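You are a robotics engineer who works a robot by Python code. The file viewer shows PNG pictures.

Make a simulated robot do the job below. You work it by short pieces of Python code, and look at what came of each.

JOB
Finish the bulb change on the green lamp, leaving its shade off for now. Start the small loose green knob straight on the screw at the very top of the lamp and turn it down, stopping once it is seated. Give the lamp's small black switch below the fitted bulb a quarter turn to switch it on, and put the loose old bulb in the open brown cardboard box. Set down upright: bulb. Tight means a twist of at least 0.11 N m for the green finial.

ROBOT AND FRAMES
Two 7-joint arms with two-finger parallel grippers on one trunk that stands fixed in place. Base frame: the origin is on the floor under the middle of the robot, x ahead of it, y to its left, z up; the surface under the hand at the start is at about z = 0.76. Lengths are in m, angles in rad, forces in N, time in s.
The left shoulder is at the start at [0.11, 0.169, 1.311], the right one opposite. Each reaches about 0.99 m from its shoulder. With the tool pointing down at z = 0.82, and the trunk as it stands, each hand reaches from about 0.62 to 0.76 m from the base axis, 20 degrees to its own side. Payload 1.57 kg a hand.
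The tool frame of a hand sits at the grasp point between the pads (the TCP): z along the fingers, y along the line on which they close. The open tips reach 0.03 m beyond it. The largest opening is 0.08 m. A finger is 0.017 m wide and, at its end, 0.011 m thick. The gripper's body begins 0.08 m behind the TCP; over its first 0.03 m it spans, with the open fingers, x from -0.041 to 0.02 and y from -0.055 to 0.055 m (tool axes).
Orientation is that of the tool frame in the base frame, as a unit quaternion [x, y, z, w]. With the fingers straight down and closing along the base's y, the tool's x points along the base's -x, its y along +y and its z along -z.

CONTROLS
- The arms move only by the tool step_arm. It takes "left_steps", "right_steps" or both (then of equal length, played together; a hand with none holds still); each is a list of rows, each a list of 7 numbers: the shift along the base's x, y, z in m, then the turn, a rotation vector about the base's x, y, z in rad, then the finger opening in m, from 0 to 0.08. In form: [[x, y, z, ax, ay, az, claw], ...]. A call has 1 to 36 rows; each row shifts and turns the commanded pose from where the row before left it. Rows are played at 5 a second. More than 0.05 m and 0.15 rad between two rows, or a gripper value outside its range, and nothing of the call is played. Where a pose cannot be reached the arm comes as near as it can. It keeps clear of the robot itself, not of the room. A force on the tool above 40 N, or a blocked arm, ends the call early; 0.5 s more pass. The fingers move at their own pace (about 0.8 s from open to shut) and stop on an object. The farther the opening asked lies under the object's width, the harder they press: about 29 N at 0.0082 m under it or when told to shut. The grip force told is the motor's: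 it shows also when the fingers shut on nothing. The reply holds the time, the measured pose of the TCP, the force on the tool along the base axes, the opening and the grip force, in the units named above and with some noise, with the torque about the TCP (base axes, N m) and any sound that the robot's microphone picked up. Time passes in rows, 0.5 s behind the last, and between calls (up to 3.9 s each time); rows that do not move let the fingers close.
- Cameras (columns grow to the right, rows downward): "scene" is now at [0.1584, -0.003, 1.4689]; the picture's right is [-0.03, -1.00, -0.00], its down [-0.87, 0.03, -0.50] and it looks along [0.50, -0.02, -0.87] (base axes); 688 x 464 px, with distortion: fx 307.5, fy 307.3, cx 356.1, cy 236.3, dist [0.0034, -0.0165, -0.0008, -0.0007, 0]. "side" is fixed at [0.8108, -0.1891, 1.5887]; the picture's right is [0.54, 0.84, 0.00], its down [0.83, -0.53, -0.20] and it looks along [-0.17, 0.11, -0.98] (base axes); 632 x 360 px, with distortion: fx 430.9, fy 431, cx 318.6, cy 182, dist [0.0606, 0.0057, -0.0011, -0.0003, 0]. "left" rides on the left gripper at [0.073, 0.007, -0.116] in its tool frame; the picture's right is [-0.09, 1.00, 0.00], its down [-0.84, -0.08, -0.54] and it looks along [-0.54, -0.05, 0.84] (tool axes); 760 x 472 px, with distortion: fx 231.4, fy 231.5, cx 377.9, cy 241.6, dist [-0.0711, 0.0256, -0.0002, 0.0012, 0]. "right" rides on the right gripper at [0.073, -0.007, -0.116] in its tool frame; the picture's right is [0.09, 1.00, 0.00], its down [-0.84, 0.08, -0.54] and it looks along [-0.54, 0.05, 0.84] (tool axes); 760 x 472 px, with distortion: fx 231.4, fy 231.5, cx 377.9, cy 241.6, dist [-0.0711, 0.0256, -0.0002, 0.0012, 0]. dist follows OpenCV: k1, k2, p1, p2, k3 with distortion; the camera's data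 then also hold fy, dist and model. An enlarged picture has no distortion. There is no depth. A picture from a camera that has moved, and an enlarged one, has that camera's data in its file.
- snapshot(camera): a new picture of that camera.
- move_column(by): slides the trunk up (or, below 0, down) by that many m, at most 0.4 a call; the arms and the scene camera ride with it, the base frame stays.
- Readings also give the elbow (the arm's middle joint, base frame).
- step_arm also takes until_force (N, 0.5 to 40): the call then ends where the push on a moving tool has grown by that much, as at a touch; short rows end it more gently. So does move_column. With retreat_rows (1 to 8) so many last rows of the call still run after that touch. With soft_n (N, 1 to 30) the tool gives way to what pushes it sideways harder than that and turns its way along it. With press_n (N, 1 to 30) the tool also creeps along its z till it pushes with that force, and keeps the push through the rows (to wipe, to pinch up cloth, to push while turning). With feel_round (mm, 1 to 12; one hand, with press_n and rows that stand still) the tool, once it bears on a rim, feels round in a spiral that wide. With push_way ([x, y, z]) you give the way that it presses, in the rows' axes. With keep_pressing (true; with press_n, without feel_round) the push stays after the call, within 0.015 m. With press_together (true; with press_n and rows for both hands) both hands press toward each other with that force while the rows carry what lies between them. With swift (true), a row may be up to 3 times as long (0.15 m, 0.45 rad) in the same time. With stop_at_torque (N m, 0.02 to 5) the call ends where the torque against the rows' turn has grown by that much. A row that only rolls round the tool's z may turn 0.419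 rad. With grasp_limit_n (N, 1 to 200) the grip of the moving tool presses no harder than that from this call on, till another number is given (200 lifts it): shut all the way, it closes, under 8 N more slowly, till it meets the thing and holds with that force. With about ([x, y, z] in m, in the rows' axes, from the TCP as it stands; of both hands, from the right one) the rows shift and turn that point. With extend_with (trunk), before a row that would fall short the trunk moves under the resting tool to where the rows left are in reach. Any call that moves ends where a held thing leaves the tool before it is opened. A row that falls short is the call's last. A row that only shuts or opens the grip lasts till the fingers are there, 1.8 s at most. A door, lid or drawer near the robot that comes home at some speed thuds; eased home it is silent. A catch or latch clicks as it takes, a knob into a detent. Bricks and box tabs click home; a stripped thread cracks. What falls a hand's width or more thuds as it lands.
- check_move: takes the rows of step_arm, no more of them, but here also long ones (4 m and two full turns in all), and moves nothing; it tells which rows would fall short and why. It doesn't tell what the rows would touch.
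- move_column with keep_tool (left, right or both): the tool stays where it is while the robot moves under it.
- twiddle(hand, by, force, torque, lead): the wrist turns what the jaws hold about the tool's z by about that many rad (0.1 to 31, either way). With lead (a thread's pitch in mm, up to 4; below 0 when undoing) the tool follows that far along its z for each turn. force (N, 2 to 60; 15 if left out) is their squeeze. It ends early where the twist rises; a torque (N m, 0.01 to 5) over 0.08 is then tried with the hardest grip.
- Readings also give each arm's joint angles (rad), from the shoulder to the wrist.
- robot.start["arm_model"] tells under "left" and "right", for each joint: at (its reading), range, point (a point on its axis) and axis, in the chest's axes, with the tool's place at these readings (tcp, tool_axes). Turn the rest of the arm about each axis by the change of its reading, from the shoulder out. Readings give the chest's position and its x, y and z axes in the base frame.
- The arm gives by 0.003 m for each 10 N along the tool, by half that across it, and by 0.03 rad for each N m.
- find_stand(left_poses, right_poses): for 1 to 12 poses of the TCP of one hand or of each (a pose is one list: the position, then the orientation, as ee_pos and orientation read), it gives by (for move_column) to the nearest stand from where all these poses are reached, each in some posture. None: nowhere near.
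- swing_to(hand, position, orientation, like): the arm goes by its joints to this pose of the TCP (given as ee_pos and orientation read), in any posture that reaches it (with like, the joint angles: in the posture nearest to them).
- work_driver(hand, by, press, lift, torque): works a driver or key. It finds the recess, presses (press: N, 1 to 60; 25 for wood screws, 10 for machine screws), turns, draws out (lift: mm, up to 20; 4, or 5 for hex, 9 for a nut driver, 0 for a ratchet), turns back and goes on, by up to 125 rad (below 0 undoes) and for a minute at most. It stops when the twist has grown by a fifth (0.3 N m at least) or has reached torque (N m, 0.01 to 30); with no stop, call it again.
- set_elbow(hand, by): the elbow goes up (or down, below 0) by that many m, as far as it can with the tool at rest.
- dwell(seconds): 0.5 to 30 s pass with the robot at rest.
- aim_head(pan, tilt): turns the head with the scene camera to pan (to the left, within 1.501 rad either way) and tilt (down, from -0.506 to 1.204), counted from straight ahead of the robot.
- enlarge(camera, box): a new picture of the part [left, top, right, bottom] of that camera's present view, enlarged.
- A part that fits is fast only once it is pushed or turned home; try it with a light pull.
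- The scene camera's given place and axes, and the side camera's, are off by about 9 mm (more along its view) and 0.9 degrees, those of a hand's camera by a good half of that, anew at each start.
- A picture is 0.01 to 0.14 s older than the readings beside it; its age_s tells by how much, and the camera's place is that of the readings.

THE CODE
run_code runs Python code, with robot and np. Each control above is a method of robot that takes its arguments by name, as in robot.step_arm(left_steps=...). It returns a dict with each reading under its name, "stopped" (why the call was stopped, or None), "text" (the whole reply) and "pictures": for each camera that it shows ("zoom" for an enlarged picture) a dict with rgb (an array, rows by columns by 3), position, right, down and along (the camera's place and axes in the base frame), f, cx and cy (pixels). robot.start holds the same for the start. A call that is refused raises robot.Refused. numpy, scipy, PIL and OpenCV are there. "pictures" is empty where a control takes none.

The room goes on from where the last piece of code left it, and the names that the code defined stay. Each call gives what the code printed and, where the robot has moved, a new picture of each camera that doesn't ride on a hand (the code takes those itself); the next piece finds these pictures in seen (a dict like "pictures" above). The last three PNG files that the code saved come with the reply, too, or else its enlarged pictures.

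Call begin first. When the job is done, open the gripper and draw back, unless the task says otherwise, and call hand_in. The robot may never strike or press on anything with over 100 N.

Request:
begin()

```text
The code runs in /workdir/runs/start0.
clock: 0.0
left_ee_pos: [0.6987, 0.1474, 1.0229]
left_orientation: [-0.001, 1.0, 0.0, -0.001]
left_ft_force: [-0.7, -0.2, 0.1]
left_torque: [0.02, -0.01, 0.02]
left_grip_width: 0.0798
left_finger_force: 0.0
left_joint angles: [-0.579, 0.654, 0.353, -0.003, -0.262, -0.618, -0.162]
left_elbow: [0.5016, 0.1125, 1.2745]
right_ee_pos: [0.629, -0.3371, 1.0049]
right_orientation: [0.001, 1.0, 0.0, -0.001]
right_ft_force: [-0.4, 0.3, 0.9]
right_torque: [0.02, -0.01, -0.02]
right_grip_width: 0.08
right_finger_force: 0.1
right_joint angles: [-0.595, 0.649, 0.578, 0.044, -0.36, -0.628, -0.648]
right_elbow: [0.4696, -0.2208, 1.2525]
trunk travel left (down, up): [-0.625, 0.265]
chest position: [0.0034, 0.0001, 1.2243]
chest axes: [[1.0, 0.0, -0.0035], [0.0, 1.0, 0.0004], [0.0035, -0.0004, 1.0]]
head pan, tilt: [-0.035, 1.044]
at 0 s; pictures: scene, side
```

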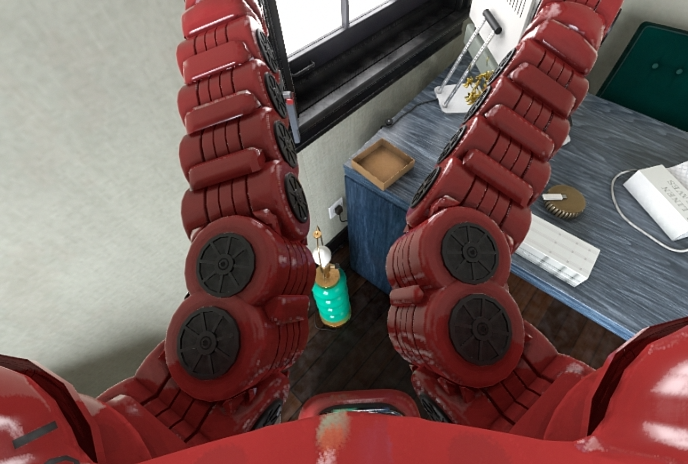

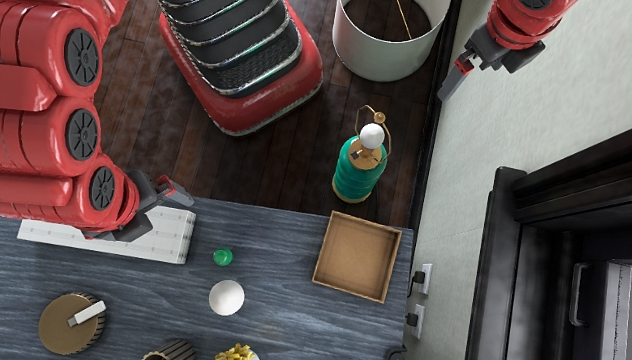

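```python
import numpy as np, cv2
from PIL import Image
print(robot.start.keys())
print(robot.start['arm_model'])
def save(p,name):
    Image.fromarray(np.asarray(p['rgb']).astype(np.uint8)).save(name)
z1=robot.enlarge(camera='side',box=[310,90,420,215])
print(z1['text'])
p=z1['pictures']['zoom']; print({k:v for k,v in p.items() if k!='rgb'}, p['rgb'].shape)
save(p,'a.png')
z2=robot.enlarge(camera='side',box=[180,230,290,330]); save(z2['pictures']['zoom'],'b.png')
z3=robot.enlarge(camera='scene',box=[285,215,375,335]); save(z3['pictures']['zoom'],'c.png')
for k,p in robot.start['pictures'].items(): print(k,{k:v for k,v in p.items() if k!='rgb'})
```

```text
dict_keys(['stopped', 'text', 'clock', 'left_ee_pos', 'left_orientation', 'left_ft_force', 'left_torque', 'left_grip_width', 'left_finger_force', 'left_joint angles', 'left_elbow', 'right_ee_pos', 'right_orientation', 'right_ft_force', 'right_torque', 'right_grip_width', 'right_finger_force', 'right_joint angles', 'right_elbow', 'trunk travel left (down, up)', 'chest position', 'chest axes', 'head pan, tilt', 'pictures', 'arm_model'])
{'left': {'at': [-0.57893, 0.65485, 0.35203, -0.00297, -0.26162, -0.61802, -0.16162], 'range': [[-2.46091, 2.46091], [-0.41888, 0.64577], [-0.62832, 0.62832], [-0.29671, 0.64577], [-2.86234, 2.86234], [-0.68068, 0.68068], [-3.00197, 3.00197]], 'point': [[0.1054, 0.1699, 0.0859], [0.1818, 0.1202, -0.0594], [0.2788, 0.0804, -0.0162], [0.4962, 0.1163, 0.051], [0.5507, 0.1252, 0.0674], [0.6892, 0.1477, 0.0176], [0.6896, 0.1477, -0.0424]], 'axis': [[-0.0035, 0.0004, 1.0], [-1.6413, -2.5112, -0.0048], [-0.649, 0.4206, 1.8444], [0.3293, -3.86, 0.9962], [-0.9461, -0.1542, -0.2848], [0.4817, -2.9611, 0.0032], [-0.0057, 0.0002, 1.0]], 'slides': [False, False, False, False, False, False, False], 'tcp':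 [0.6905, 0.1476, -0.1974], 'tool_axes': [[-1.0, 0.0003, -0.0057], [0.0003, 1.0, -0.0002], [0.0057, -0.0002, -1.0]]}, 'right': {'at': [-0.59481, 0.64891, 0.57735, 0.04398, -0.35936, -0.62779, -0.64822], 'range': [[-2.46091, 2.46091], [-0.41888, 0.64577], [-0.62832, 0.62832], [-0.29671, 0.64577], [-2.86234, 2.86234], [-0.68068, 0.68068], [-3.00197, 3.00197]], 'point': [[0.1054, -0.1689, 0.086], [0.1806, -0.1184, -0.0602], [0.2797, -0.0892, -0.021], [0.464, -0.2179, 0.0279], [0.5076, -0.2509, 0.0459], [0.6198, -0.3357, -0.0011], [0.6202, -0.3358, -0.0611]], 'axis': [[0.0035, -0.0004, -1.0], [1.6811, -2.4847, 0.0068], [0.6147, 0.4107, -1.8584], [-1.9081, -3.2466, -1.3487], [0.7568, -0.5744, 0.312], [-1.8111, -2.3916, -0.0099], [0.0058, -0.0002, -1.0]], 'slides': [False, False, False, False, False, False, False], 'tcp': [0.6211, -0.3358, -0.2161], 'tool_axes': [[-1.0, -0.0001, -0.0058], [-0.0001, 1.0, -0.0002], [0.0058, -0.0002, -1.0]]}}
2.87 times; it has an f, cx and cy of its own
{'position': array([ 0.8108, -0.1891,  1.5887]), 'right': array([0.5374, 0.8433, 0.    ]), 'down': array([ 0.8256, -0.5261, -0.204 ]), 'along': array([-0.172 ,  0.1096, -0.979 ]), 'f': 1236.1, 'cx': 183.4, 'cy': 262.7, 'age_s': 0.036} (357, 632, 3)
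scene {'position': array([ 0.1584, -0.003 ,  1.4689]), 'right': array([-3.430e-02, -9.994e-01, -3.000e-04]), 'down': array([-0.8654,  0.0299, -0.5002]), 'along': array([ 0.4999, -0.017 , -0.8659]), 'f': 307.5, 'cx': 356.1, 'cy': 236.3, 'fy': 307.3, 'dist': array([ 0.0034, -0.0165, -0.0008, -0.0007,  0.    ]), 'model': 'radial', 'age_s': 0.042}
right {'position': array([ 0.5543, -0.3442,  1.1206]), 'right': array([-9.150e-02,  9.958e-01, -5.000e-04]), 'down': array([0.8383, 0.0773, 0.5398]), 'along': array([ 0.5375,  0.049 , -0.8418]), 'f': 231.4, 'cx': 377.9, 'cy': 241.6, 'fy': 231.5, 'dist': array([-0.0711,  0.0256, -0.0002,  0.0012,  0.    ]), 'model': 'radial', 'age_s': 0.047}
left {'position': array([0.6249, 0.1531, 1.1387]), 'right': array([9.260e-02, 9.957e-01, 5.000e-04]), 'down': array([ 0.8372, -0.0782,  0.5412]), 'along': array([ 0.539 , -0.0498, -0.8408]), 'f': 231.4, 'cx': 377.9, 'cy': 241.6, 'fy': 231.5, 'dist': array([-0.0711,  0.0256, -0.0002,  0.0012,  0.    ]), 'model': 'radial', 'age_s': 0.036}
side {'position': array([ 0.8108, -0.1891,  1.5887]), 'right': array([0.5374, 0.8433, 0.    ]), 'down': array([ 0.8256, -0.5261, -0.204 ]), 'along': array([-0.172 ,  0.1096, -0.979 ]), 'f': 430.9, 'cx': 318.6, 'cy': 182.0, 'fy': 431.0, 'dist': array([ 0.0606,  0.0057, -0.0011, -0.0003,  0.    ]), 'model': 'radial', 'age_s': 0.036}
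at 0 s; pictures: a.png, b.png, c.png
```

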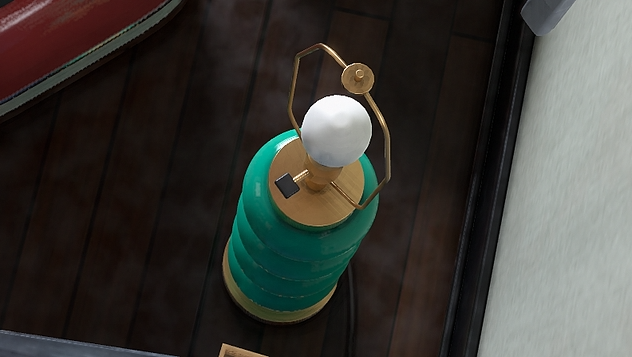

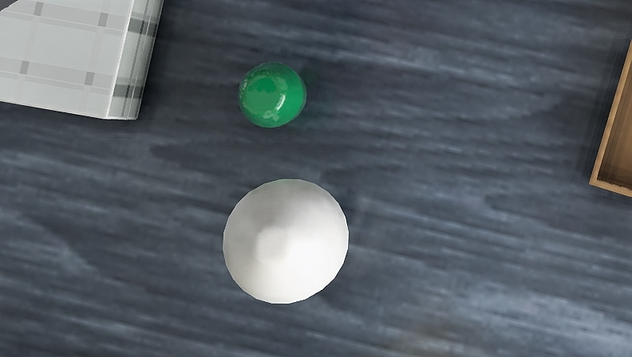

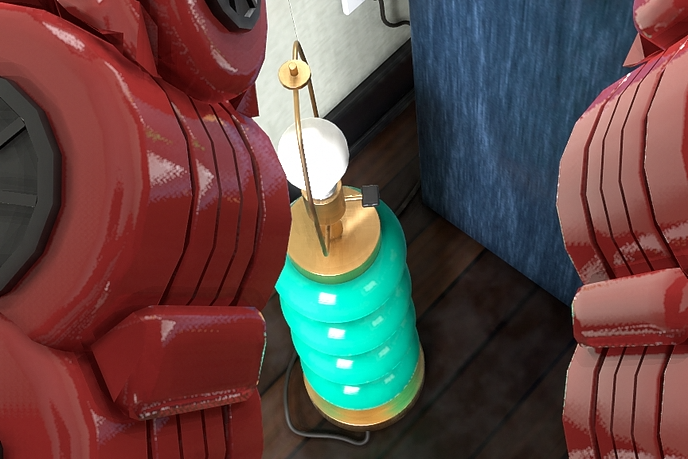

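```python
from scipy.spatial.transform import Rotation as Rot
np.set_printoptions(precision=4,suppress=True)
def ray(p,u,v):
    fy=p.get('fy',p['f'])
    if p.get('dist') is not None:
        K=np.array([[p['f'],0,p['cx']],[0,fy,p['cy']],[0,0,1]])
        x,y=cv2.undistortPointsIter(np.array([[[u,v]]],float),K,np.array(p['dist'],float),None,None,(cv2.TERM_CRITERIA_COUNT|cv2.TERM_CRITERIA_EPS,100,1e-9))[0,0]
    else:
        x,y=(u-p['cx'])/p['f'],(v-p['cy'])/fy
    d=x*np.array(p['right'])+y*np.array(p['down'])+np.array(p['along'])
    return np.array(p['position'],float),d/np.linalg.norm(d)
def proj(p,X):
    d=np.array(X,float)-p['position']
    c=np.array([d@p['right'],d@p['down'],d@p['along']])
    fy=p.get('fy',p['f'])
    K=np.array([[p['f'],0,p['cx']],[0,fy,p['cy']],[0,0,1]])
    dist=np.array(p['dist'],float) if p.get('dist') is not None else np.zeros(5)
    return cv2.projectPoints(c[None],np.zeros(3),np.zeros(3),K,dist)[0].ravel()
def tri(*rays):
    A=np.zeros((3,3));b=np.zeros(3)
    for o,d in rays:
        M=np.eye(3)-np.outer(d,d);A+=M;b+=M@o
    X=np.linalg.solve(A,b)
    return X,[round(float(np.linalg.norm(np.cross(X-o,d))),4) for o,d in rays]
def onz(p,u,v,z):
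    o,d=ray(p,u,v);return o+d*(z-o[2])/d[2]
Z1=z1['pictures']['zoom'];Z2=z2['pictures']['zoom'];Z3=z3['pictures']['zoom']
print('screw top',tri(ray(Z1,360,73),ray(Z3,293,66)))
print('saddle',tri(ray(Z1,357,78),ray(Z3,294,74)))
print('bulb',tri(ray(Z1,336,130),ray(Z3,313,152)))
print('switch',tri(ray(Z1,287,186),ray(Z3,371,195)))
print('plate',tri(ray(Z1,316,183),ray(Z3,335,232)))
print('knob',onz(Z2,272,95,0.78),'bulb',onz(Z2,286,241,0.82))
S=robot.start['pictures']['side'];C=robot.start['pictures']['scene']
for a,b in [((333,211),(382,190)),((402,231),(350,160)),((384,303),(383,139)),((312,281),(415,160))]:
    print(tri(ray(S,*a),ray(C,*b)))
save(robot.snapshot(camera='right')['pictures']['right'],'a.png')
save(robot.snapshot(camera='left')['pictures']['left'],'b.png')
```

```text
screw top (array([0.6075, 0.0944, 0.7212]), [0.001, 0.001])
saddle (array([0.607 , 0.0944, 0.71  ]), [0.0006, 0.0006])
bulb (array([0.6061, 0.0935, 0.5818]), [0.0016, 0.0016])
switch (array([0.6074, 0.0505, 0.4891]), [0.0027, 0.0027])
plate (array([0.6055, 0.0915, 0.4115]), [0.0046, 0.0046])
knob [ 0.6922 -0.3225  0.78  ] bulb [ 0.7616 -0.3447  0.82  ]
(array([ 0.7281, -0.1008,  0.7503]), [0.0019, 0.0019])
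(array([ 0.8325, -0.0111,  0.7681]), [0.0039, 0.0039])
(array([ 0.9218, -0.1168,  0.7675]), [0.001, 0.001])
(array([ 0.8184, -0.2062,  0.7769]), [0.0019, 0.0019])
at 0 s; pictures: a.png, b.png
```

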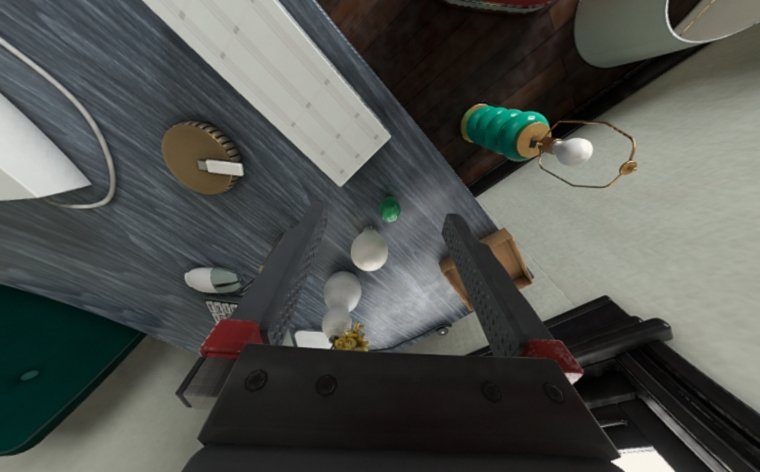

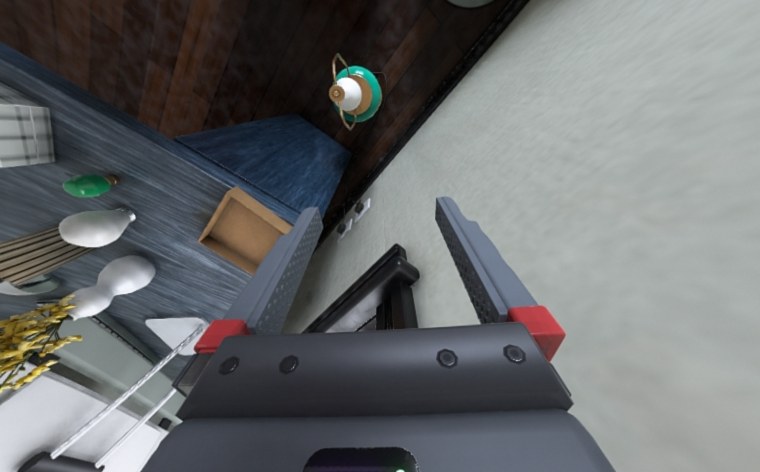

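```python
L1=robot.enlarge(camera='left',box=[40,160,170,260])['pictures']['zoom'];save(L1,'a.png')
R1=robot.enlarge(camera='right',box=[330,185,430,280])['pictures']['zoom'];save(R1,'b.png')
R2=robot.enlarge(camera='right',box=[500,100,660,200])['pictures']['zoom'];save(R2,'c.png')
```

```text
at 0 s; pictures: a.png, b.png, c.png
```

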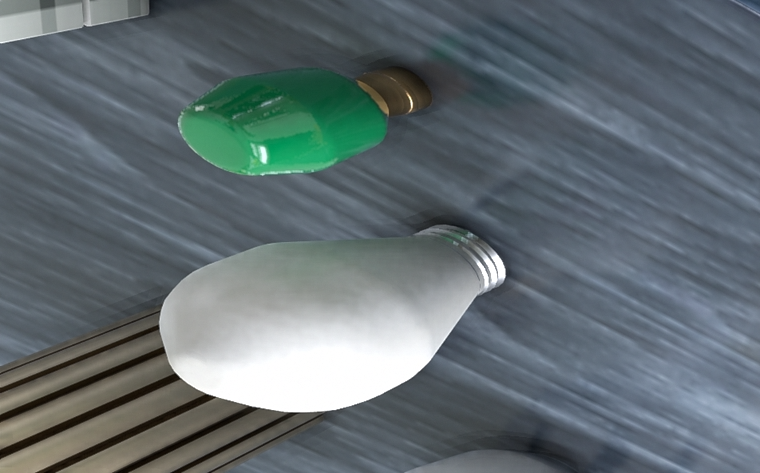

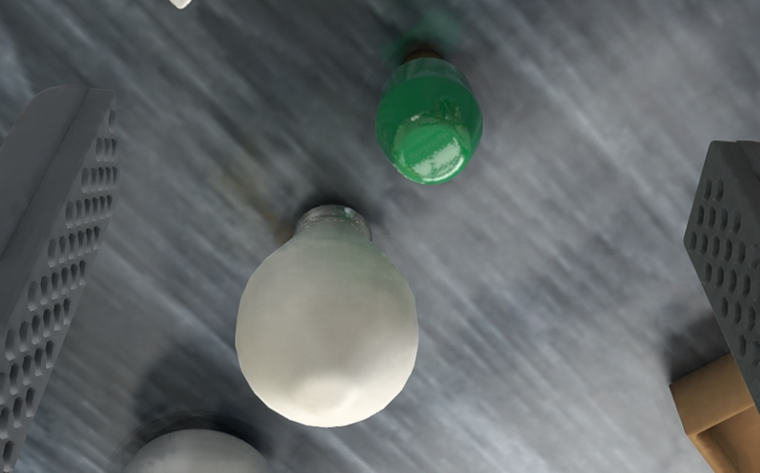

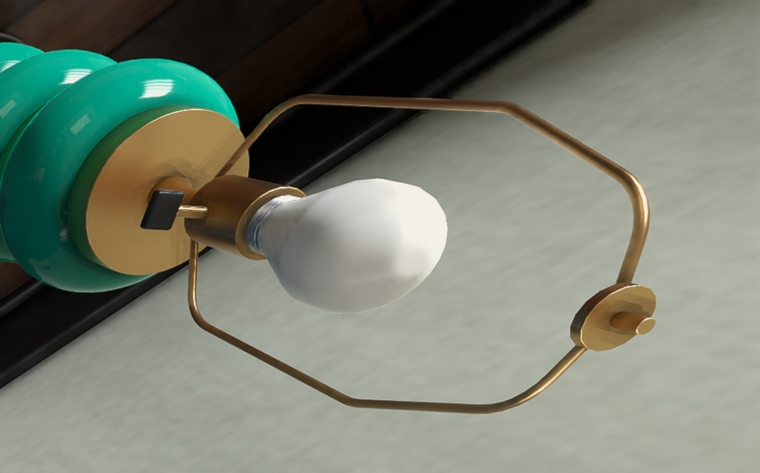

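```python
print('fin top',tri(ray(L1,215,143),ray(R1,433,152),ray(Z2,262,97)))
print('fin top',tri(ray(L1,215,143),ray(R1,433,152)))
print('fin base',tri(ray(L1,408,92),ray(R1,421,62)))
print('bulb top',tri(ray(L1,178,345),ray(R1,327,388),ray(Z2,272,245)))
print('bulb base',tri(ray(L1,470,260),ray(R1,332,232)))
print('screw top',tri(ray(Z1,360,73),ray(Z3,293,66),ray(R2,646,325)))
print('switch',tri(ray(Z1,287,186),ray(Z3,371,195),ray(R2,162,209)))
for q in [(276,182),(289,174),(299,188),(285,198)]: print('paddle',onz(Z1,*q,0.49))
for q in [(294,180),(305,172)]: print('stem',onz(Z1,*q,0.49))
for q in [(190,197),(330,215),(414,229),(403,345),(0,168)]: print('desk',onz(S,*q,0.755))
for q in [(410,215),(420,130),(440,10)]: print('wall floor',onz(S,*q,0.0))
for q in [(497,167),(478,358)]: print('sill',onz(S,*q,0.9))
for q in [(197,213),(185,263),(17,238)]: print('whitebox',onz(S,*q,0.78))
for q in [(232,135),(321,88)]: print('base',onz(S,*q,0.1))
print('shade',onz(S,385,60,0.0),onz(S,390,10,0.28))
```

```text
fin top (array([ 0.6973, -0.3158,  0.8203]), [0.0027, 0.0039, 0.0047])
fin top (array([ 0.6977, -0.3123,  0.8206]), [0.0018, 0.0018])
fin base (array([ 0.6976, -0.314 ,  0.7585]), [0.0007, 0.0007])
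bulb top (array([ 0.7586, -0.341 ,  0.8511]), [0.0079, 0.006, 0.0048])
bulb base (array([ 0.7643, -0.3387,  0.7596]), [0.0002, 0.0002])
screw top (array([0.6085, 0.0939, 0.7343]), [0.0033, 0.0081, 0.0084])
switch (array([0.609 , 0.0515, 0.5036]), [0.0022, 0.0092, 0.0091])
paddle [0.5996 0.0466 0.49  ]
paddle [0.5996 0.0609 0.49  ]
paddle [0.6157 0.0612 0.49  ]
paddle [0.6167 0.0451 0.49  ]
stem [0.6069 0.0616 0.49  ]
stem [0.606  0.0744 0.49  ]
desk [ 0.5548 -0.3235  0.755 ]
desk [ 0.7315 -0.1123  0.755 ]
desk [0.8411 0.0095 0.755 ]
desk [ 1.0016 -0.129   0.755 ]
desk [ 0.3119 -0.5984  0.755 ]
wall floor [0.8184 0.2067 0.    ]
wall floor [0.5691 0.4273 0.    ]
wall floor [0.1971 0.7838 0.    ]
sill [0.825  0.1462 0.9   ]
sill [ 1.0414 -0.056   0.9   ]
whitebox [ 0.5962 -0.3233  0.78  ]
whitebox [ 0.6651 -0.3863  0.78  ]
whitebox [ 0.4628 -0.6155  0.78  ]
base [ 0.2363 -0.1924  0.1   ]
base [0.2558 0.175  0.1   ]
shade [ 0.2562  0.4772 -0.    ] [0.2146 0.4737 0.28  ]
at 0 s; pictures: none, as the robot has not moved
```

```python
def qdown(yaw):
    return (Rot.from_euler('z',yaw)*Rot.from_quat([0,1,0,0])).as_quat()
def pose(p,q): return [float(x) for x in list(p)+list(q)]
for yaw in [0,0.5,-0.5]:
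    r=robot.find_stand(right_poses=[pose([0.697,-0.314,0.80],qdown(yaw)),pose([0.697,-0.314,0.92],qdown(yaw)),pose([0.607,0.094,0.90],qdown(yaw)),pose([0.607,0.094,0.76],qdown(yaw))])
    print(yaw,r['text'])
print(r.keys())
r=robot.check_move(right_steps=[[0.068,0.023,-0.1,0,0,0,0.08],[0,0,-0.1,0,0,0,0.08],[0,0,0.1,0,0,0,0.08],[-0.09,0.408,0,0,0,0,0.08],[0,0,-0.14,0,0,0,0.08]])
print(r['text'])
```

```text
0 by: 0.0
0.5 by: 0.0
-0.5 by: 0.0
dict_keys(['stopped', 'text', 'by', 'pictures'])
right hand would fall short: row 4 (row 4: the arm would meet the other arm; short by 0.136 m and 0.0 rad; another posture of the arm reaches the last pose; with extend_with the robot looks for a place from which the rows are in reach)
at 0 s; pictures: scene, side
```

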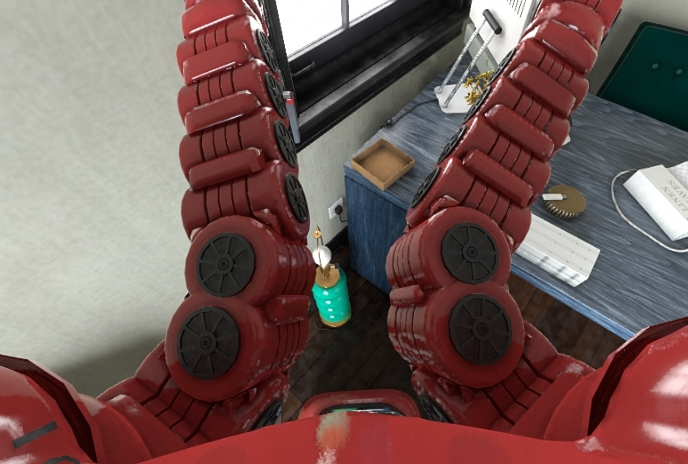

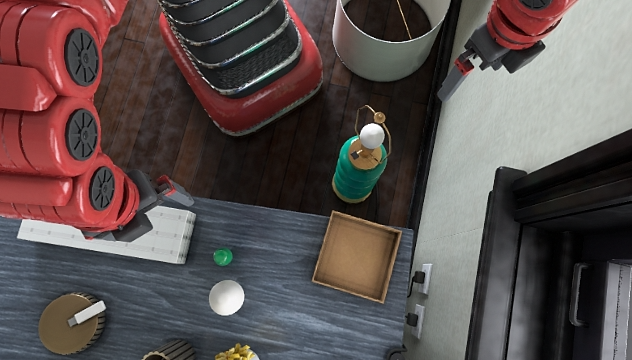

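```python
AM=robot.start['arm_model']
state={'r':robot.start}
def chest(r=None):
    r=r or state['r']
    return np.array(r['chest position']),np.array(r['chest axes']).T
def fk(hand,q,cp=None,cR=None):
    m=AM[hand]
    if cp is None: cp,cR=chest()
    Rr=np.eye(3);t=np.zeros(3);pts=[]
    for i in range(7):
        p=np.array(m['point'][i]);a=np.array(m['axis'][i])
        pts.append(Rr@p+t)
        Ri=Rot.from_rotvec(a*(q[i]-m['at'][i])).as_matrix()
        t=Rr@(p-Ri@p)+t;Rr=Rr@Ri
    tcp=Rr@np.array(m['tcp'])+t
    Rt=Rr@np.array(m['tool_axes']).T
    pts.append(tcp)
    return np.array([cR@x+cp for x in pts]),cR@Rt
for h in ['left','right']:
    P,Rt=fk(h,robot.start[h+'_joint angles']);print(P,Rt)
    P,Rt=fk(h,np.zeros(7));print(P,Rt)
def wall_d(X): X=np.array(X);return (X[...,0]-0.818)*-0.675+(X[...,1]-0.207)*-0.738
def desk_d(X): X=np.array(X);return (X[...,0]-0.841)*-0.754+(X[...,1]-0.0095)*0.657
```

```text
[[0.1091 0.17   1.3099]
 [0.185  0.1203 1.1643]
 [0.2822 0.0804 1.2069]
 [0.5    0.1166 1.2728]
 [0.5546 0.1256 1.2889]
 [0.6927 0.1484 1.2383]
 [0.6927 0.1485 1.1783]
 [0.6927 0.1487 1.0233]] [[-1.     -0.0011 -0.0005]
 [-0.0011  1.      0.0013]
 [ 0.0005  0.0013 -1.    ]]
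[[0.1091 0.17   1.3099]
 [0.1998 0.1699 1.1643]
 [0.1998 0.1898 1.0527]
 [0.1988 0.1897 0.8223]
 [0.1988 0.1898 0.7647]
 [0.1111 0.1898 0.6444]
 [0.1112 0.1898 0.5844]
 [0.1112 0.1897 0.4294]] [[-1.      0.      0.0001]
 [ 0.      1.     -0.0002]
 [-0.0001 -0.0002 -1.    ]]
[[ 0.1091 -0.1688  1.3099]
 [ 0.1838 -0.1183  1.1634]
 [ 0.283  -0.0891  1.2023]
 [ 0.4673 -0.218   1.2504]
 [ 0.511  -0.2511  1.2683]
 [ 0.6229 -0.336   1.2208]
 [ 0.623  -0.336   1.1608]
 [ 0.6233 -0.3359  1.0058]] [[-1.      0.0014  0.0015]
 [ 0.0014  1.      0.0006]
 [-0.0015  0.0006 -1.    ]]
[[ 0.1091 -0.1688  1.3099]
 [ 0.1993 -0.1688  1.1634]
 [ 0.1993 -0.2002  1.0575]
 [ 0.2145 -0.2003  0.8279]
 [ 0.2145 -0.2002  0.7704]
 [ 0.126  -0.2002  0.6514]
 [ 0.1261 -0.2003  0.5914]
 [ 0.1262 -0.2002  0.4364]] [[-1.     -0.      0.0003]
 [-0.      1.      0.0001]
 [-0.0003  0.0001 -1.    ]]
at 0 s; pictures: none, as the robot has not moved
```

```python
from scipy.optimize import least_squares
def ik(hand,p,R,q0,cp=None,w=0.01):
    rg=np.array(AM[hand]['range']);q0=np.clip(np.array(q0,float),rg[:,0]+1e-3,rg[:,1]-1e-3)
    sc=np.array([np.linalg.norm(a) for a in AM[hand]['axis']])
    c,cR=chest()
    if cp is None: cp=c
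    def f(q):
        P,Rt=fk(hand,q,cp,cR)
        return np.r_[P[-1]-p,0.3*Rot.from_matrix(Rt@R.T).as_rotvec(),w*0.1*(q-q0)*sc]
    s=least_squares(f,q0,bounds=(rg[:,0],rg[:,1]))
    return s.x,np.linalg.norm(f(s.x)[:6])
def Rtool(z,xhint):
    z=np.array(z,float);z/=np.linalg.norm(z)
    x=np.array(xhint,float);x-=z*(x@z);x/=np.linalg.norm(x)
    return np.c_[x,np.cross(z,x),z]
def cur(hand):
    r=state['r'];return np.array(r[hand+'_ee_pos'],float),Rot.from_quat(r[hand+'_orientation']).as_matrix()
def rows_to(p0,R0,p1,R1,g,dl=0.03,da=0.1,nmin=1):
    d=np.array(p1)-p0;rv=Rot.from_matrix(R1@R0.T).as_rotvec()
    n=int(max(nmin,np.ceil(np.linalg.norm(d)/dl),np.ceil(np.linalg.norm(rv)/da)))
    return [[float(x) for x in np.r_[d/n,rv/n,g]] for _ in range(n)]
def simulate(hand,p1,R1,n=8,q=None,p0=None,R0=None,cp=None,show=True):
    if q is None:
        q=state['r'][hand+'_joint angles'];p0,R0=cur(hand)
    rv=Rot.from_matrix(R1@R0.T).as_rotvec()
    for i in range(1,n+1):
        p=p0+(np.array(p1)-p0)*i/n;R=Rot.from_rotvec(rv*i/n).as_matrix()@R0
        q,e=ik(hand,p,R,q,cp)
        P,_=fk(hand,q,*( (cp,chest()[1]) if cp is not None else (None,None)))
        if show: print(i,np.round(q,2),round(e,4),'elbow',np.round(P[3],2),'wrist',np.round(P[5],2),'wall',round(wall_d(P).min(),3))
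    return q
p0,R0=cur('left')
for p1,z in [([0.45,0.25,0.80],[0.35,-0.3,-0.89]),([0.42,0.26,0.78],[0.5,-0.45,-0.7]),([0.42,0.26,0.78],[0.7,-0.55,-0.4])]:
    R1=Rtool(z,[-0.7,0.6,-0.7])
    print(p1,z);simulate('left',p1,R1,5)
    print(robot.check_move(left_steps=rows_to(p0,R0,p1,R1,0.08))['text'])
```

```text
[0.45, 0.25, 0.8] [0.35, -0.3, -0.89]
1 [-0.93  0.65  0.63  0.04 -0.3  -0.6  -0.53] 0.0067 elbow [0.46 0.1  1.23] wrist [0.64 0.18 1.19] wall 0.139
2 [-0.79  0.65  0.63 -0.05 -0.23 -0.49 -0.71] 0.0528 elbow [0.46 0.15 1.23] wrist [0.62 0.21 1.13] wall 0.128
3 [-0.29  0.65  0.48 -0.3  -0.05 -0.18 -1.02] 0.0438 elbow [0.47 0.28 1.25] wrist [0.53 0.25 1.06] wall 0.15
4 [-0.3   0.65  0.63 -0.3  -0.05 -0.19 -1.46] 0.044 elbow [0.43 0.32 1.23] wrist [0.49 0.29 1.04] wall 0.148
5 [-0.09  0.55  0.63 -0.3   0.43 -0.24 -2.26] 0.0713 elbow [0.4  0.38 1.18] wrist [0.45 0.36 0.98] wall 0.128
left hand would fall short: row 3, 4, 5, 6, 7, 8, 9, 10, 11, 12 (row 3: joint 3, 6 at its end (1 is at the shoulder); short by 0.028 m and 0.07 rad; another posture of the arm reaches the last pose; with extend_with the robot looks for a place from which the rows are in reach)
[0.42, 0.26, 0.78] [0.5, -0.45, -0.7]
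1 [-0.9   0.65  0.63  0.03 -0.26 -0.58 -0.54] 0.0212 elbow [0.46 0.11 1.23] wrist [0.64 0.18 1.19] wall 0.134
2 [-0.67  0.65  0.63 -0.11 -0.11 -0.4  -0.82] 0.0719 elbow [0.46 0.2  1.23] wrist [0.6  0.24 1.09] wall 0.124
3 [-0.29  0.65  0.63 -0.3   0.15 -0.19 -1.49] 0.0484 elbow [0.43 0.32 1.23] wrist [0.5  0.29 1.05] wall 0.147
4 [-0.07  0.56  0.63 -0.3   0.5  -0.27 -2.2 ] 0.0809 elbow [0.4  0.39 1.19] wrist [0.46 0.37 1.  ] wall 0.124
5 [ 0.08  0.39  0.63 -0.3   0.96 -0.43 -3.  ] 0.0707 elbow [0.35 0.43 1.09] wrist [0.35 0.42 0.9 ] wall 0.15
left hand would fall short: row 2, 3, 4, 5, 6, 7, 8, 9, 10, 11, 12, 13 (row 2: joint 3, 6 at its end (1 is at the shoulder); short by 0.009 m and 0.017 rad; another posture of the arm reaches the last pose; with extend_with the robot looks for a place from which the rows are in reach)
[0.42, 0.26, 0.78] [0.7, -0.55, -0.4]
1 [-0.89  0.65  0.63  0.03 -0.22 -0.56 -0.53] 0.0352 elbow [0.46 0.12 1.23] wrist [0.64 0.19 1.18] wall 0.126
2 [-0.26  0.65  0.49 -0.3   0.29 -0.16 -1.23] 0.0621 elbow [0.47 0.29 1.25] wrist [0.54 0.25 1.07] wall 0.138
3 [-0.18  0.65  0.63 -0.3   0.36 -0.22 -1.77] 0.0821 elbow [0.41 0.36 1.23] wrist [0.5  0.32 1.06] wall 0.13
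4 [ 0.02  0.42  0.63 -0.3   1.06 -0.46 -2.85] 0.0934 elbow [0.37 0.41 1.11] wrist [0.39 0.42 0.91] wall 0.135
5 [-0.25  0.21  0.63 -0.28  1.6  -0.68 -3.  ] 0.0603 elbow [0.36 0.35 1.02] wrist [0.31 0.42 0.83] wall 0.189
left hand would fall short: row 2, 3, 4, 5, 6, 7, 8, 9, 10, 11, 12, 13, 14 (row 2: joint 3, 6 at its end (1 is at the shoulder); short by 0.013 m and 0.052 rad; another posture of the arm reaches the last pose; with extend_with the robot looks for a place from which the rows are in reach)
at 0 s; pictures: scene, side
```

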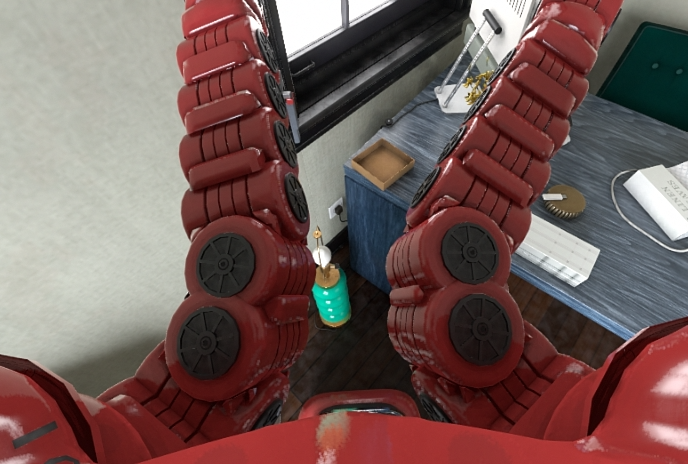

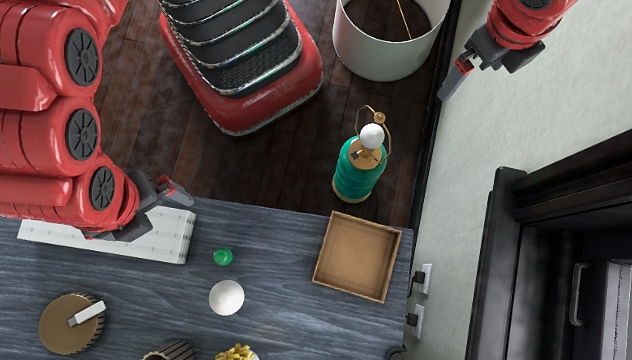

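```python
rng=np.random.default_rng(0)
CAM={'left':np.array([0.073,0.007,-0.116]),'right':np.array([0.073,-0.007,-0.116])}
def ik_multi(hand,p,R,cp=None,n=15):
    rg=np.array(AM[hand]['range']);out=[]
    for i in range(n):
        q0=rg[:,0]+(rg[:,1]-rg[:,0])*(0.2+0.6*rng.random(7))
        q,e=ik(hand,np.array(p),R,q0,cp,w=0.003)
        if e<0.002:
            marg=np.min(np.minimum(q-rg[:,0],rg[:,1]-q)/(rg[:,1]-rg[:,0]))
            out.append((marg,q))
    out.sort(key=lambda t:-t[0]);return out
for p1,z in [([0.45,0.25,0.78],[0.35,-0.3,-0.89]),([0.45,0.27,0.76],[0.7,-0.4,-0.5]),([0.45,0.27,0.76],[0.8,-0.5,-0.1]),([0.48,0.27,0.76],[0.9,-0.2,-0.3])]:
    R1=Rtool(z,[-0.3,0.3,1]) 
    print(p1,z)
    for m,q in ik_multi('left',p1,R1)[:4]:
        P,_=fk('left',q);print('  ',round(m,2),np.round(q,2),np.round(P[2],2),np.round(P[3],2),np.round(P[5],2),round(wall_d(P).min(),3))
```

```text
[0.45, 0.25, 0.78] [0.35, -0.3, -0.89]
   0.14 [-0.26 -0.08  0.46  0.42 -2.03  0.32 -0.1 ] [0.18 0.17 1.06] [0.19 0.36 0.92] [0.37 0.31 0.97] 0.217
   0.13 [-0.19 -0.05  0.41  0.42 -2.11  0.36 -0.13] [0.19 0.18 1.05] [0.19 0.34 0.9 ] [0.37 0.31 0.97] 0.217
   0.13 [-0.18 -0.05  0.4   0.42 -2.12  0.36 -0.14] [0.19 0.18 1.05] [0.19 0.34 0.89] [0.37 0.31 0.97] 0.217
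   0.09 [-0.34 -0.12  0.51  0.41 -1.93  0.26 -0.06] [0.16 0.17 1.06] [0.19 0.37 0.95] [0.37 0.31 0.97] 0.217
[0.45, 0.27, 0.76] [0.7, -0.4, -0.5]
   0.22 [-0.16 -0.15  0.31  0.41 -1.58  0.11 -0.93] [0.15 0.18 1.06] [0.1  0.33 0.89] [0.29 0.36 0.87] 0.202
   0.22 [-0.13 -0.14  0.3   0.41 -1.62  0.12 -0.92] [0.16 0.18 1.06] [0.1  0.32 0.89] [0.29 0.36 0.87] 0.202
   0.21 [-0.32 -0.19  0.36  0.42 -1.33  0.04 -1.01] [0.14 0.18 1.07] [0.1  0.35 0.93] [0.29 0.36 0.87] 0.202
   0.2 [-0.35 -0.2   0.37  0.42 -1.27  0.03 -1.05] [0.14 0.18 1.07] [0.1  0.36 0.93] [0.29 0.36 0.87] 0.202
[0.45, 0.27, 0.76] [0.8, -0.5, -0.1]
   0.22 [ 0.34 -0.04  0.08  0.36 -1.35  0.3  -1.68] [0.18 0.21 1.05] [0.14 0.24 0.83] [0.27 0.38 0.78] 0.202
   0.22 [ 0.55 -0.02 -0.02  0.35 -1.61  0.36 -1.67] [0.17 0.23 1.05] [0.17 0.22 0.82] [0.27 0.38 0.78] 0.202
   0.22 [ 0.31 -0.04  0.1   0.36 -1.32  0.29 -1.69] [0.18 0.21 1.05] [0.13 0.24 0.83] [0.27 0.38 0.78] 0.202
   0.2 [ 0.06 -0.08  0.21  0.38 -0.93  0.22 -1.82] [0.17 0.19 1.06] [0.11 0.28 0.85] [0.27 0.38 0.78] 0.202
[0.48, 0.27, 0.76] [0.9, -0.2, -0.3]
   0.21 [-0.06 -0.11  0.12  0.41 -1.67  0.05 -1.02] [0.17 0.19 1.06] [0.1  0.24 0.85] [0.28 0.31 0.83] 0.182
   0.17 [ 0.21 -0.07  0.01  0.4  -1.9   0.14 -1.07] [0.17 0.2  1.06] [0.12 0.2  0.83] [0.28 0.31 0.83] 0.182
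   0.16 [-0.28 -0.17  0.3   0.49 -0.5  -0.1  -1.78] [0.15 0.18 1.07] [0.1  0.33 0.9 ] [0.28 0.31 0.83] 0.182
   0.16 [-0.26 -0.17  0.3   0.5  -0.46 -0.11 -1.82] [0.15 0.18 1.07] [0.1  0.33 0.9 ] [0.28 0.31 0.83] 0.182
at 0 s; pictures: none, as the robot has not moved
```

```python
def jpath(hand,qs,n=12):
    out=[]
    for a,b in zip(qs[:-1],qs[1:]):
        for s in np.linspace(0,1,n+1)[(0 if not out else 1):]:
            out.append(np.array(a)*(1-s)+np.array(b)*s)
    return out
LAMP=np.array([0.607,0.094])
def report(hand,path):
    for q in path:
        P,Rt=fk(hand,q);tip=P[-1]+0.03*Rt[:,2]
        print(np.round(q,2),'tcp',np.round(P[-1],2),'z',np.round(Rt[:,2],2),'wr',np.round(P[5],2),'el',np.round(P[3],2),'wall',round(min(wall_d(P).min(),wall_d(tip)),3),'lamp',round(np.linalg.norm(tip[:2]-LAMP),2))
q0=np.array(state['r']['left_joint angles'])
qv=np.array([-0.16,-0.15,0.31,0.41,-1.58,0.11,-0.93])
report('left',jpath('left',[q0,qv]))
print()
qm=np.array([-0.45,0.15,0.33,0.3,-0.5,-0.55,-0.3])
report('left',jpath('left',[q0,qm,qv],7))
```

```text
[-0.58  0.65  0.35 -0.   -0.26 -0.62 -0.16] tcp [0.69 0.15 1.02] z [-0.  0. -1.] wr [0.69 0.15 1.24] el [0.5  0.12 1.27] wall 0.128 lamp 0.1
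[-0.54  0.59  0.35  0.03 -0.37 -0.56 -0.23] tcp [0.73 0.23 0.98] z [ 0.11  0.27 -0.96] wr [0.7  0.18 1.18] el [0.52 0.12 1.22] wall 0.033 lamp 0.19
[-0.51  0.52  0.35  0.07 -0.48 -0.5  -0.29] tcp [0.75 0.32 0.95] z [ 0.21  0.51 -0.83] wr [0.7  0.21 1.13] el [0.52 0.13 1.16] wall -0.049 lamp 0.28
[-0.47  0.45  0.34  0.1  -0.59 -0.44 -0.35] tcp [0.76 0.39 0.94] z [ 0.31  0.7  -0.64] wr [0.69 0.24 1.08] el [0.52 0.15 1.1 ] wall -0.115 lamp 0.35
[-0.44  0.39  0.34  0.13 -0.7  -0.38 -0.42] tcp [0.76 0.44 0.94] z [ 0.42  0.81 -0.42] wr [0.67 0.26 1.03] el [0.5  0.17 1.05] wall -0.16 lamp 0.4
[-0.4   0.32  0.34  0.17 -0.81 -0.31 -0.48] tcp [0.76 0.47 0.95] z [ 0.54  0.81 -0.21] wr [0.65 0.29 0.99] el [0.48 0.19 1.  ] wall -0.183 lamp 0.43
[-0.37  0.25  0.33  0.2  -0.92 -0.25 -0.55] tcp [0.76 0.47 0.94] z [ 0.68  0.73 -0.05] wr [0.61 0.31 0.95] el [0.44 0.22 0.95] wall -0.184 lamp 0.43
[-0.33  0.19  0.33  0.24 -1.03 -0.19 -0.61] tcp [0.74 0.46 0.93] z [0.82 0.57 0.03] wr [0.57 0.33 0.92] el [0.39 0.24 0.91] wall -0.164 lamp 0.41
[-0.3   0.12  0.32  0.27 -1.14 -0.13 -0.67] tcp [0.72 0.43 0.9 ] z [0.93 0.37 0.03] wr [0.52 0.35 0.9 ] el [0.34 0.27 0.89] wall -0.123 lamp 0.37
[-0.26  0.05  0.32  0.31 -1.25 -0.07 -0.74] tcp [0.68 0.39 0.87] z [ 0.99  0.14 -0.05] wr [0.47 0.36 0.88] el [0.28 0.29 0.87] wall -0.064 lamp 0.32
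[-0.23 -0.02  0.32  0.34 -1.36 -0.01 -0.8 ] tcp [0.62 0.35 0.82] z [ 0.98 -0.07 -0.2 ] wr [0.41 0.36 0.87] el [0.22 0.3  0.87] wall 0.012 lamp 0.26
[-0.19 -0.08  0.31  0.38 -1.47  0.05 -0.87] tcp [0.54 0.31 0.79] z [ 0.89 -0.27 -0.37] wr [0.35 0.37 0.87] el [0.16 0.32 0.88] wall 0.101 lamp 0.21
[-0.16 -0.15  0.31  0.41 -1.58  0.11 -0.93] tcp [0.45 0.27 0.76] z [ 0.73 -0.42 -0.53] wr [0.29 0.36 0.87] el [0.09 0.33 0.9 ] wall 0.199 lamp 0.22

[-0.58  0.65  0.35 -0.   -0.26 -0.62 -0.16] tcp [0.69 0.15 1.02] z [-0.  0. -1.] wr [0.69 0.15 1.24] el [0.5  0.12 1.27] wall 0.128 lamp 0.1
[-0.56  0.58  0.35  0.04 -0.3  -0.61 -0.18] tcp [0.71 0.2  0.97] z [ 0.01  0.18 -0.98] wr [0.71 0.16 1.18] el [0.52 0.11 1.21] wall 0.077 lamp 0.15
[-0.54  0.51  0.35  0.08 -0.33 -0.6  -0.2 ] tcp [0.71 0.25 0.92] z [ 0.01  0.35 -0.94] wr [0.71 0.18 1.13] el [0.52 0.12 1.15] wall 0.033 lamp 0.2
[-0.52  0.44  0.34  0.13 -0.36 -0.59 -0.22] tcp [0.7  0.3  0.88] z [ 0.02  0.5  -0.86] wr [0.7  0.19 1.07] el [0.51 0.13 1.09] wall -0.003 lamp 0.24
[-0.51  0.37  0.34  0.17 -0.4  -0.58 -0.24] tcp [0.69 0.34 0.85] z [ 0.04  0.64 -0.77] wr [0.68 0.21 1.02] el [0.49 0.14 1.03] wall -0.03 lamp 0.28
[-0.49  0.29  0.34  0.21 -0.43 -0.57 -0.26] tcp [0.67 0.38 0.83] z [ 0.07  0.74 -0.66] wr [0.65 0.22 0.97] el [0.46 0.17 0.98] wall -0.048 lamp 0.32
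[-0.47  0.22  0.33  0.26 -0.47 -0.56 -0.28] tcp [0.64 0.42 0.8 ] z [ 0.12  0.82 -0.56] wr [0.62 0.24 0.92] el [0.42 0.19 0.93] wall -0.057 lamp 0.35
[-0.45  0.15  0.33  0.3  -0.5  -0.55 -0.3 ] tcp [0.61 0.44 0.79] z [ 0.19  0.87 -0.47] wr [0.57 0.26 0.89] el [0.38 0.22 0.9 ] wall -0.056 lamp 0.37
[-0.41  0.11  0.33  0.32 -0.65 -0.46 -0.39] tcp [0.62 0.47 0.81] z [ 0.42  0.86 -0.27] wr [0.53 0.29 0.87] el [0.34 0.24 0.88] wall -0.093 lamp 0.41
[-0.37  0.06  0.32  0.33 -0.81 -0.36 -0.48] tcp [0.63 0.47 0.84] z [ 0.65  0.75 -0.11] wr [0.5  0.31 0.86] el [0.3  0.27 0.87] wall -0.103 lamp 0.41
[-0.33  0.02  0.32  0.35 -0.96 -0.27 -0.57] tcp [0.63 0.45 0.85] z [ 0.83  0.55 -0.03] wr [0.45 0.33 0.86] el [0.26 0.28 0.87] wall -0.085 lamp 0.38
[-0.28 -0.02  0.32  0.36 -1.12 -0.17 -0.66] tcp [0.62 0.41 0.85] z [ 0.96  0.29 -0.05] wr [0.41 0.35 0.86] el [0.22 0.3  0.87] wall -0.041 lamp 0.33
[-0.24 -0.06  0.32  0.38 -1.27 -0.08 -0.75] tcp [0.58 0.36 0.83] z [ 0.99  0.02 -0.15] wr [0.37 0.36 0.86] el [0.18 0.31 0.87] wall 0.025 lamp 0.27
[-0.2  -0.11  0.31  0.39 -1.43  0.02 -0.84] tcp [0.53 0.31 0.79] z [ 0.91 -0.23 -0.33] wr [0.33 0.36 0.86] el [0.14 0.32 0.88] wall 0.107 lamp 0.22
[-0.16 -0.15  0.31  0.41 -1.58  0.11 -0.93] tcp [0.45 0.27 0.76] z [ 0.73 -0.42 -0.53] wr [0.29 0.36 0.87] el [0.09 0.33 0.9 ] wall 0.199 lamp 0.22
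at 0 s; pictures: none, as the robot has not moved
```

```python
import time
def fkfast(hand,Q,cp=None):
    # Q: N x 7 -> points N x 8 x 3, R N x3x3
    m=AM[hand];c,cR=chest()
    if cp is None: cp=c
    N=len(Q);Rr=np.tile(np.eye(3),(N,1,1));t=np.zeros((N,3));pts=[]
    for i in range(7):
        p=np.array(m['point'][i]);a=np.array(m['axis'][i])
        pts.append(Rr@p+t)
        Ri=Rot.from_rotvec(a[None]*(Q[:,i:i+1]-m['at'][i])).as_matrix()
        t=np.einsum('nij,nj->ni',Rr,p-Ri@p)+t;Rr=Rr@Ri
    pts.append(Rr@np.array(m['tcp'])+t)
    P=np.stack(pts,1)@cR.T+cp
    return P,cR@Rr@np.array(m['tool_axes']).T
def spheres(hand,P,Rt):
    S=[(P[:,2],0.075),((P[:,2]+P[:,3])/2,0.075),(P[:,3],0.075),(P[:,4],0.07),((P[:,4]+P[:,5])/2,0.065),(P[:,5],0.06),(P[:,6],0.055)]
    T=P[:,7]
    for loc,r in [([0,0,-0.09],0.055),([0.06,0,-0.115],0.035),([0,0.045,0.02],0.015),([0,-0.045,0.02],0.015),([0,0.05,-0.04],0.025),([0,-0.05,-0.04],0.025)]:
        S.append((T+Rt@np.array(loc),r))
    return np.stack([s[0] for s in S],1),np.array([s[1] for s in S])
def clear(hand,Q,cp=None):
    P,Rt=fkfast(hand,Q,cp);X,r=spheres(hand,P,Rt)
    w=wall_d(X)-r
    dl=np.hypot(np.maximum(np.linalg.norm(X[...,:2]-LAMP,axis=-1)-0.075,0),np.maximum(X[...,2]-0.735,0))-r
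    dd=np.hypot(np.maximum(desk_d(X),0),np.maximum(X[...,2]-0.76,0))-r
    c=chest()[0] if cp is None else cp
    db=np.hypot(np.maximum(X[...,0]-(c[0]+0.10),0),np.maximum(np.abs(X[...,1])-0.11,0))-r
    return w,dl,dd,db,P,Rt
def plan(hand,qa,qb,n=14,mw=0.07,ml=0.08,md=0.06,cp=None,extra=None,init=None):
    rg=np.array(AM[hand]['range']);sc=np.array([np.linalg.norm(a) for a in AM[hand]['axis']])*np.array([1,1,1,1,.6,.7,.4])
    qa=np.array(qa);qb=np.array(qb)
    Q0=np.linspace(qa,qb,n+1)[1:-1] if init is None else init
    lo=np.tile(rg[:,0]+0.02,n-1);hi=np.tile(rg[:,1]-0.02,n-1)
    def f(x):
        Q=np.vstack([qa,x.reshape(-1,7),qb])
        w,dl,dd,db,P,Rt=clear(hand,Q,cp)
        res=[(np.diff(Q,axis=0)*sc).ravel()*0.3,np.diff(P[:,7],axis=0).ravel()*1.5,10*np.maximum(mw-w,0).ravel(),10*np.maximum(ml-dl,0).ravel(),10*np.maximum(md-dd,0).ravel(),5*np.maximum(0.0-db,0).ravel()]
        if extra: res.append(extra(Q,P,Rt))
        return np.concatenate(res)
    s=least_squares(f,np.clip(Q0.ravel(),lo+1e-4,hi-1e-4),bounds=(lo,hi),max_nfev=60)
    return np.vstack([qa,s.x.reshape(-1,7),qb])
def show(hand,Q,cp=None):
    w,dl,dd,db,P,Rt=clear(hand,Q,cp)
    for i,q in enumerate(Q):
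        print(i,np.round(q,2),'tcp',np.round(P[i,7],2),'z',np.round(Rt[i,:,2],2),'wr',np.round(P[i,5],2),'el',np.round(P[i,3],2),'w%.2f l%.2f d%.2f b%.2f'%(w[i].min(),dl[i].min(),dd[i].min(),db[i].min()))
t=time.time()
R1=Rtool([0.7,-0.4,-0.6],[-0.3,-0.1,-1])
sols=ik_multi('left',[0.45,0.27,0.77],R1,n=12)
for m,q in sols[:5]: print(m,np.round(q,2))
def extraL(Q,P,Rt): return 5*np.maximum(0.07-P[:,3:,1],0).ravel()
qv=sols[0][1]
Q=plan('left',q0,qv,extra=extraL);show('left',Q);print(time.time()-t)
```

```text
0.11955490697295029 [ 0.49  0.01  0.43  0.53  1.45 -0.38 -0.32]
0.09603552308163947 [-0.51 -0.28  0.51  0.47 -0.74 -0.08  1.97]
0.06848652522449872 [-1.07  0.04  0.48 -0.23 -0.32  0.54  1.2 ]
0.058887795627117455 [ 2.05  0.23 -0.53 -0.24  0.78 -0.09 -2.19]
0.007067547474510637 [ 0.19 -0.04  0.62  0.47  1.74 -0.24 -0.42]
0 [-0.58  0.65  0.35 -0.   -0.26 -0.62 -0.16] tcp [0.69 0.15 1.02] z [-0.  0. -1.] wr [0.69 0.15 1.24] el [0.5  0.12 1.27] w0.07 l0.25 d0.28 b0.10
1 [-0.61  0.6   0.37  0.04 -0.16 -0.63 -0.09] tcp [0.7  0.14 0.99] z [ 0.01 -0.   -1.  ] wr [0.7  0.14 1.2 ] el [0.51 0.1  1.23] w0.07 l0.22 d0.25 b0.11
2 [-0.63  0.55  0.39  0.09 -0.02 -0.65 -0.03] tcp [0.72 0.13 0.96] z [ 0.04 -0.02 -1.  ] wr [0.71 0.13 1.17] el [0.51 0.1  1.18] w0.07 l0.19 d0.21 b0.11
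3 [-0.63  0.49  0.41  0.14  0.16 -0.66  0.03] tcp [0.72 0.12 0.93] z [ 0.08 -0.06 -0.99] wr [0.71 0.13 1.14] el [0.51 0.11 1.14] w0.07 l0.16 d0.18 b0.11
4 [-0.61  0.43  0.43  0.18  0.37 -0.66  0.09] tcp [0.73 0.12 0.9 ] z [ 0.14 -0.11 -0.98] wr [0.7  0.14 1.11] el [0.5  0.13 1.09] w0.07 l0.14 d0.16 b0.10
5 [-0.56  0.38  0.44  0.23  0.61 -0.66  0.13] tcp [0.72 0.12 0.88] z [ 0.19 -0.17 -0.97] wr [0.68 0.15 1.09] el [0.49 0.16 1.05] w0.07 l0.11 d0.15 b0.10
6 [-0.48  0.33  0.45  0.29  0.84 -0.66  0.13] tcp [0.71 0.12 0.86] z [ 0.23 -0.24 -0.94] wr [0.66 0.18 1.06] el [0.47 0.21 1.02] w0.07 l0.10 d0.15 b0.10
7 [-0.38  0.28  0.46  0.33  1.04 -0.64  0.1 ] tcp [0.69 0.14 0.85] z [ 0.28 -0.31 -0.91] wr [0.63 0.2  1.05] el [0.44 0.26 1.  ] w0.07 l0.09 d0.17 b0.10
8 [-0.25  0.25  0.46  0.38  1.22 -0.61  0.05] tcp [0.66 0.16 0.85] z [ 0.34 -0.39 -0.86] wr [0.59 0.24 1.03] el [0.41 0.3  0.98] w0.07 l0.08 d0.20 b0.10
9 [-0.11  0.21  0.46  0.41  1.36 -0.57 -0.01] tcp [0.64 0.18 0.84] z [ 0.4  -0.46 -0.79] wr [0.55 0.28 1.01] el [0.37 0.35 0.96] w0.07 l0.08 d0.24 b0.10
10 [ 0.03  0.18  0.46  0.44  1.46 -0.53 -0.05] tcp [0.6  0.2  0.83] z [ 0.46 -0.51 -0.73] wr [0.5  0.31 0.99] el [0.32 0.38 0.95] w0.08 l0.08 d0.28 b0.10
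11 [ 0.17  0.14  0.45  0.47  1.54 -0.49 -0.07] tcp [0.57 0.22 0.83] z [ 0.52 -0.54 -0.66] wr [0.45 0.34 0.97] el [0.27 0.4  0.93] w0.09 l0.08 d0.31 b0.10
12 [ 0.29  0.1   0.44  0.49  1.55 -0.45 -0.13] tcp [0.53 0.24 0.81] z [ 0.59 -0.53 -0.62] wr [0.4  0.35 0.94] el [0.21 0.41 0.92] w0.10 l0.08 d0.35 b0.09
13 [ 0.39  0.06  0.44  0.51  1.51 -0.42 -0.22] tcp [0.49 0.25 0.79] z [ 0.64 -0.47 -0.6 ] wr [0.35 0.36 0.92] el [0.16 0.4  0.91] w0.12 l0.09 d0.38 b0.08
14 [ 0.49  0.01  0.43  0.53  1.45 -0.38 -0.32] tcp [0.45 0.27 0.77] z [ 0.7 -0.4 -0.6] wr [0.3  0.36 0.9 ] el [0.1  0.39 0.9 ] w0.14 l0.12 d0.42 b0.07
6.115403890609741
at 0 s; pictures: none, as the robot has not moved
```

```python
Lp=robot.start['pictures']['left'];Rp=robot.start['pictures']['right']
X,e=tri(ray(S,498,167),ray(Lp,397,244));print('sill',X,e,wall_d(X))
X,e=tri(ray(S,425,264),ray(Lp,368,198));print('socket',X,e,wall_d(X))
def rows_path(hand,Q,g,start=None,dl=0.04,da=0.13):
    P,Rt=fkfast(hand,np.array(Q));p,R=start or cur(hand);rows=[]
    for i in range(1,len(Q)):
        rows+=rows_to(p,R,P[i,7],Rt[i],g,dl,da);p,R=P[i,7],Rt[i]
    return rows
rows=rows_path('left',Q,0.08);print(len(rows))
print(robot.check_move(left_steps=rows)['text'])
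```

```text
sill [0.8239 0.1686 0.8461] [0.0057, 0.0057] 0.024375759048089977
socket [0.9574 0.0845 0.3068] [0.0, 0.0] -0.003641222875842981
23
left hand would fall short: row 8, 9, 10, 11, 12, 13, 14, 15, 16, 17, 18, 19, 20, 21, 22, 23 (row 8: joint 2, 3 at its end (1 is at the shoulder); short by 0.004 m and 0.017 rad; another posture of the arm reaches the last pose; with extend_with the robot looks for a place from which the rows are in reach)
at 0 s; pictures: scene, side
```

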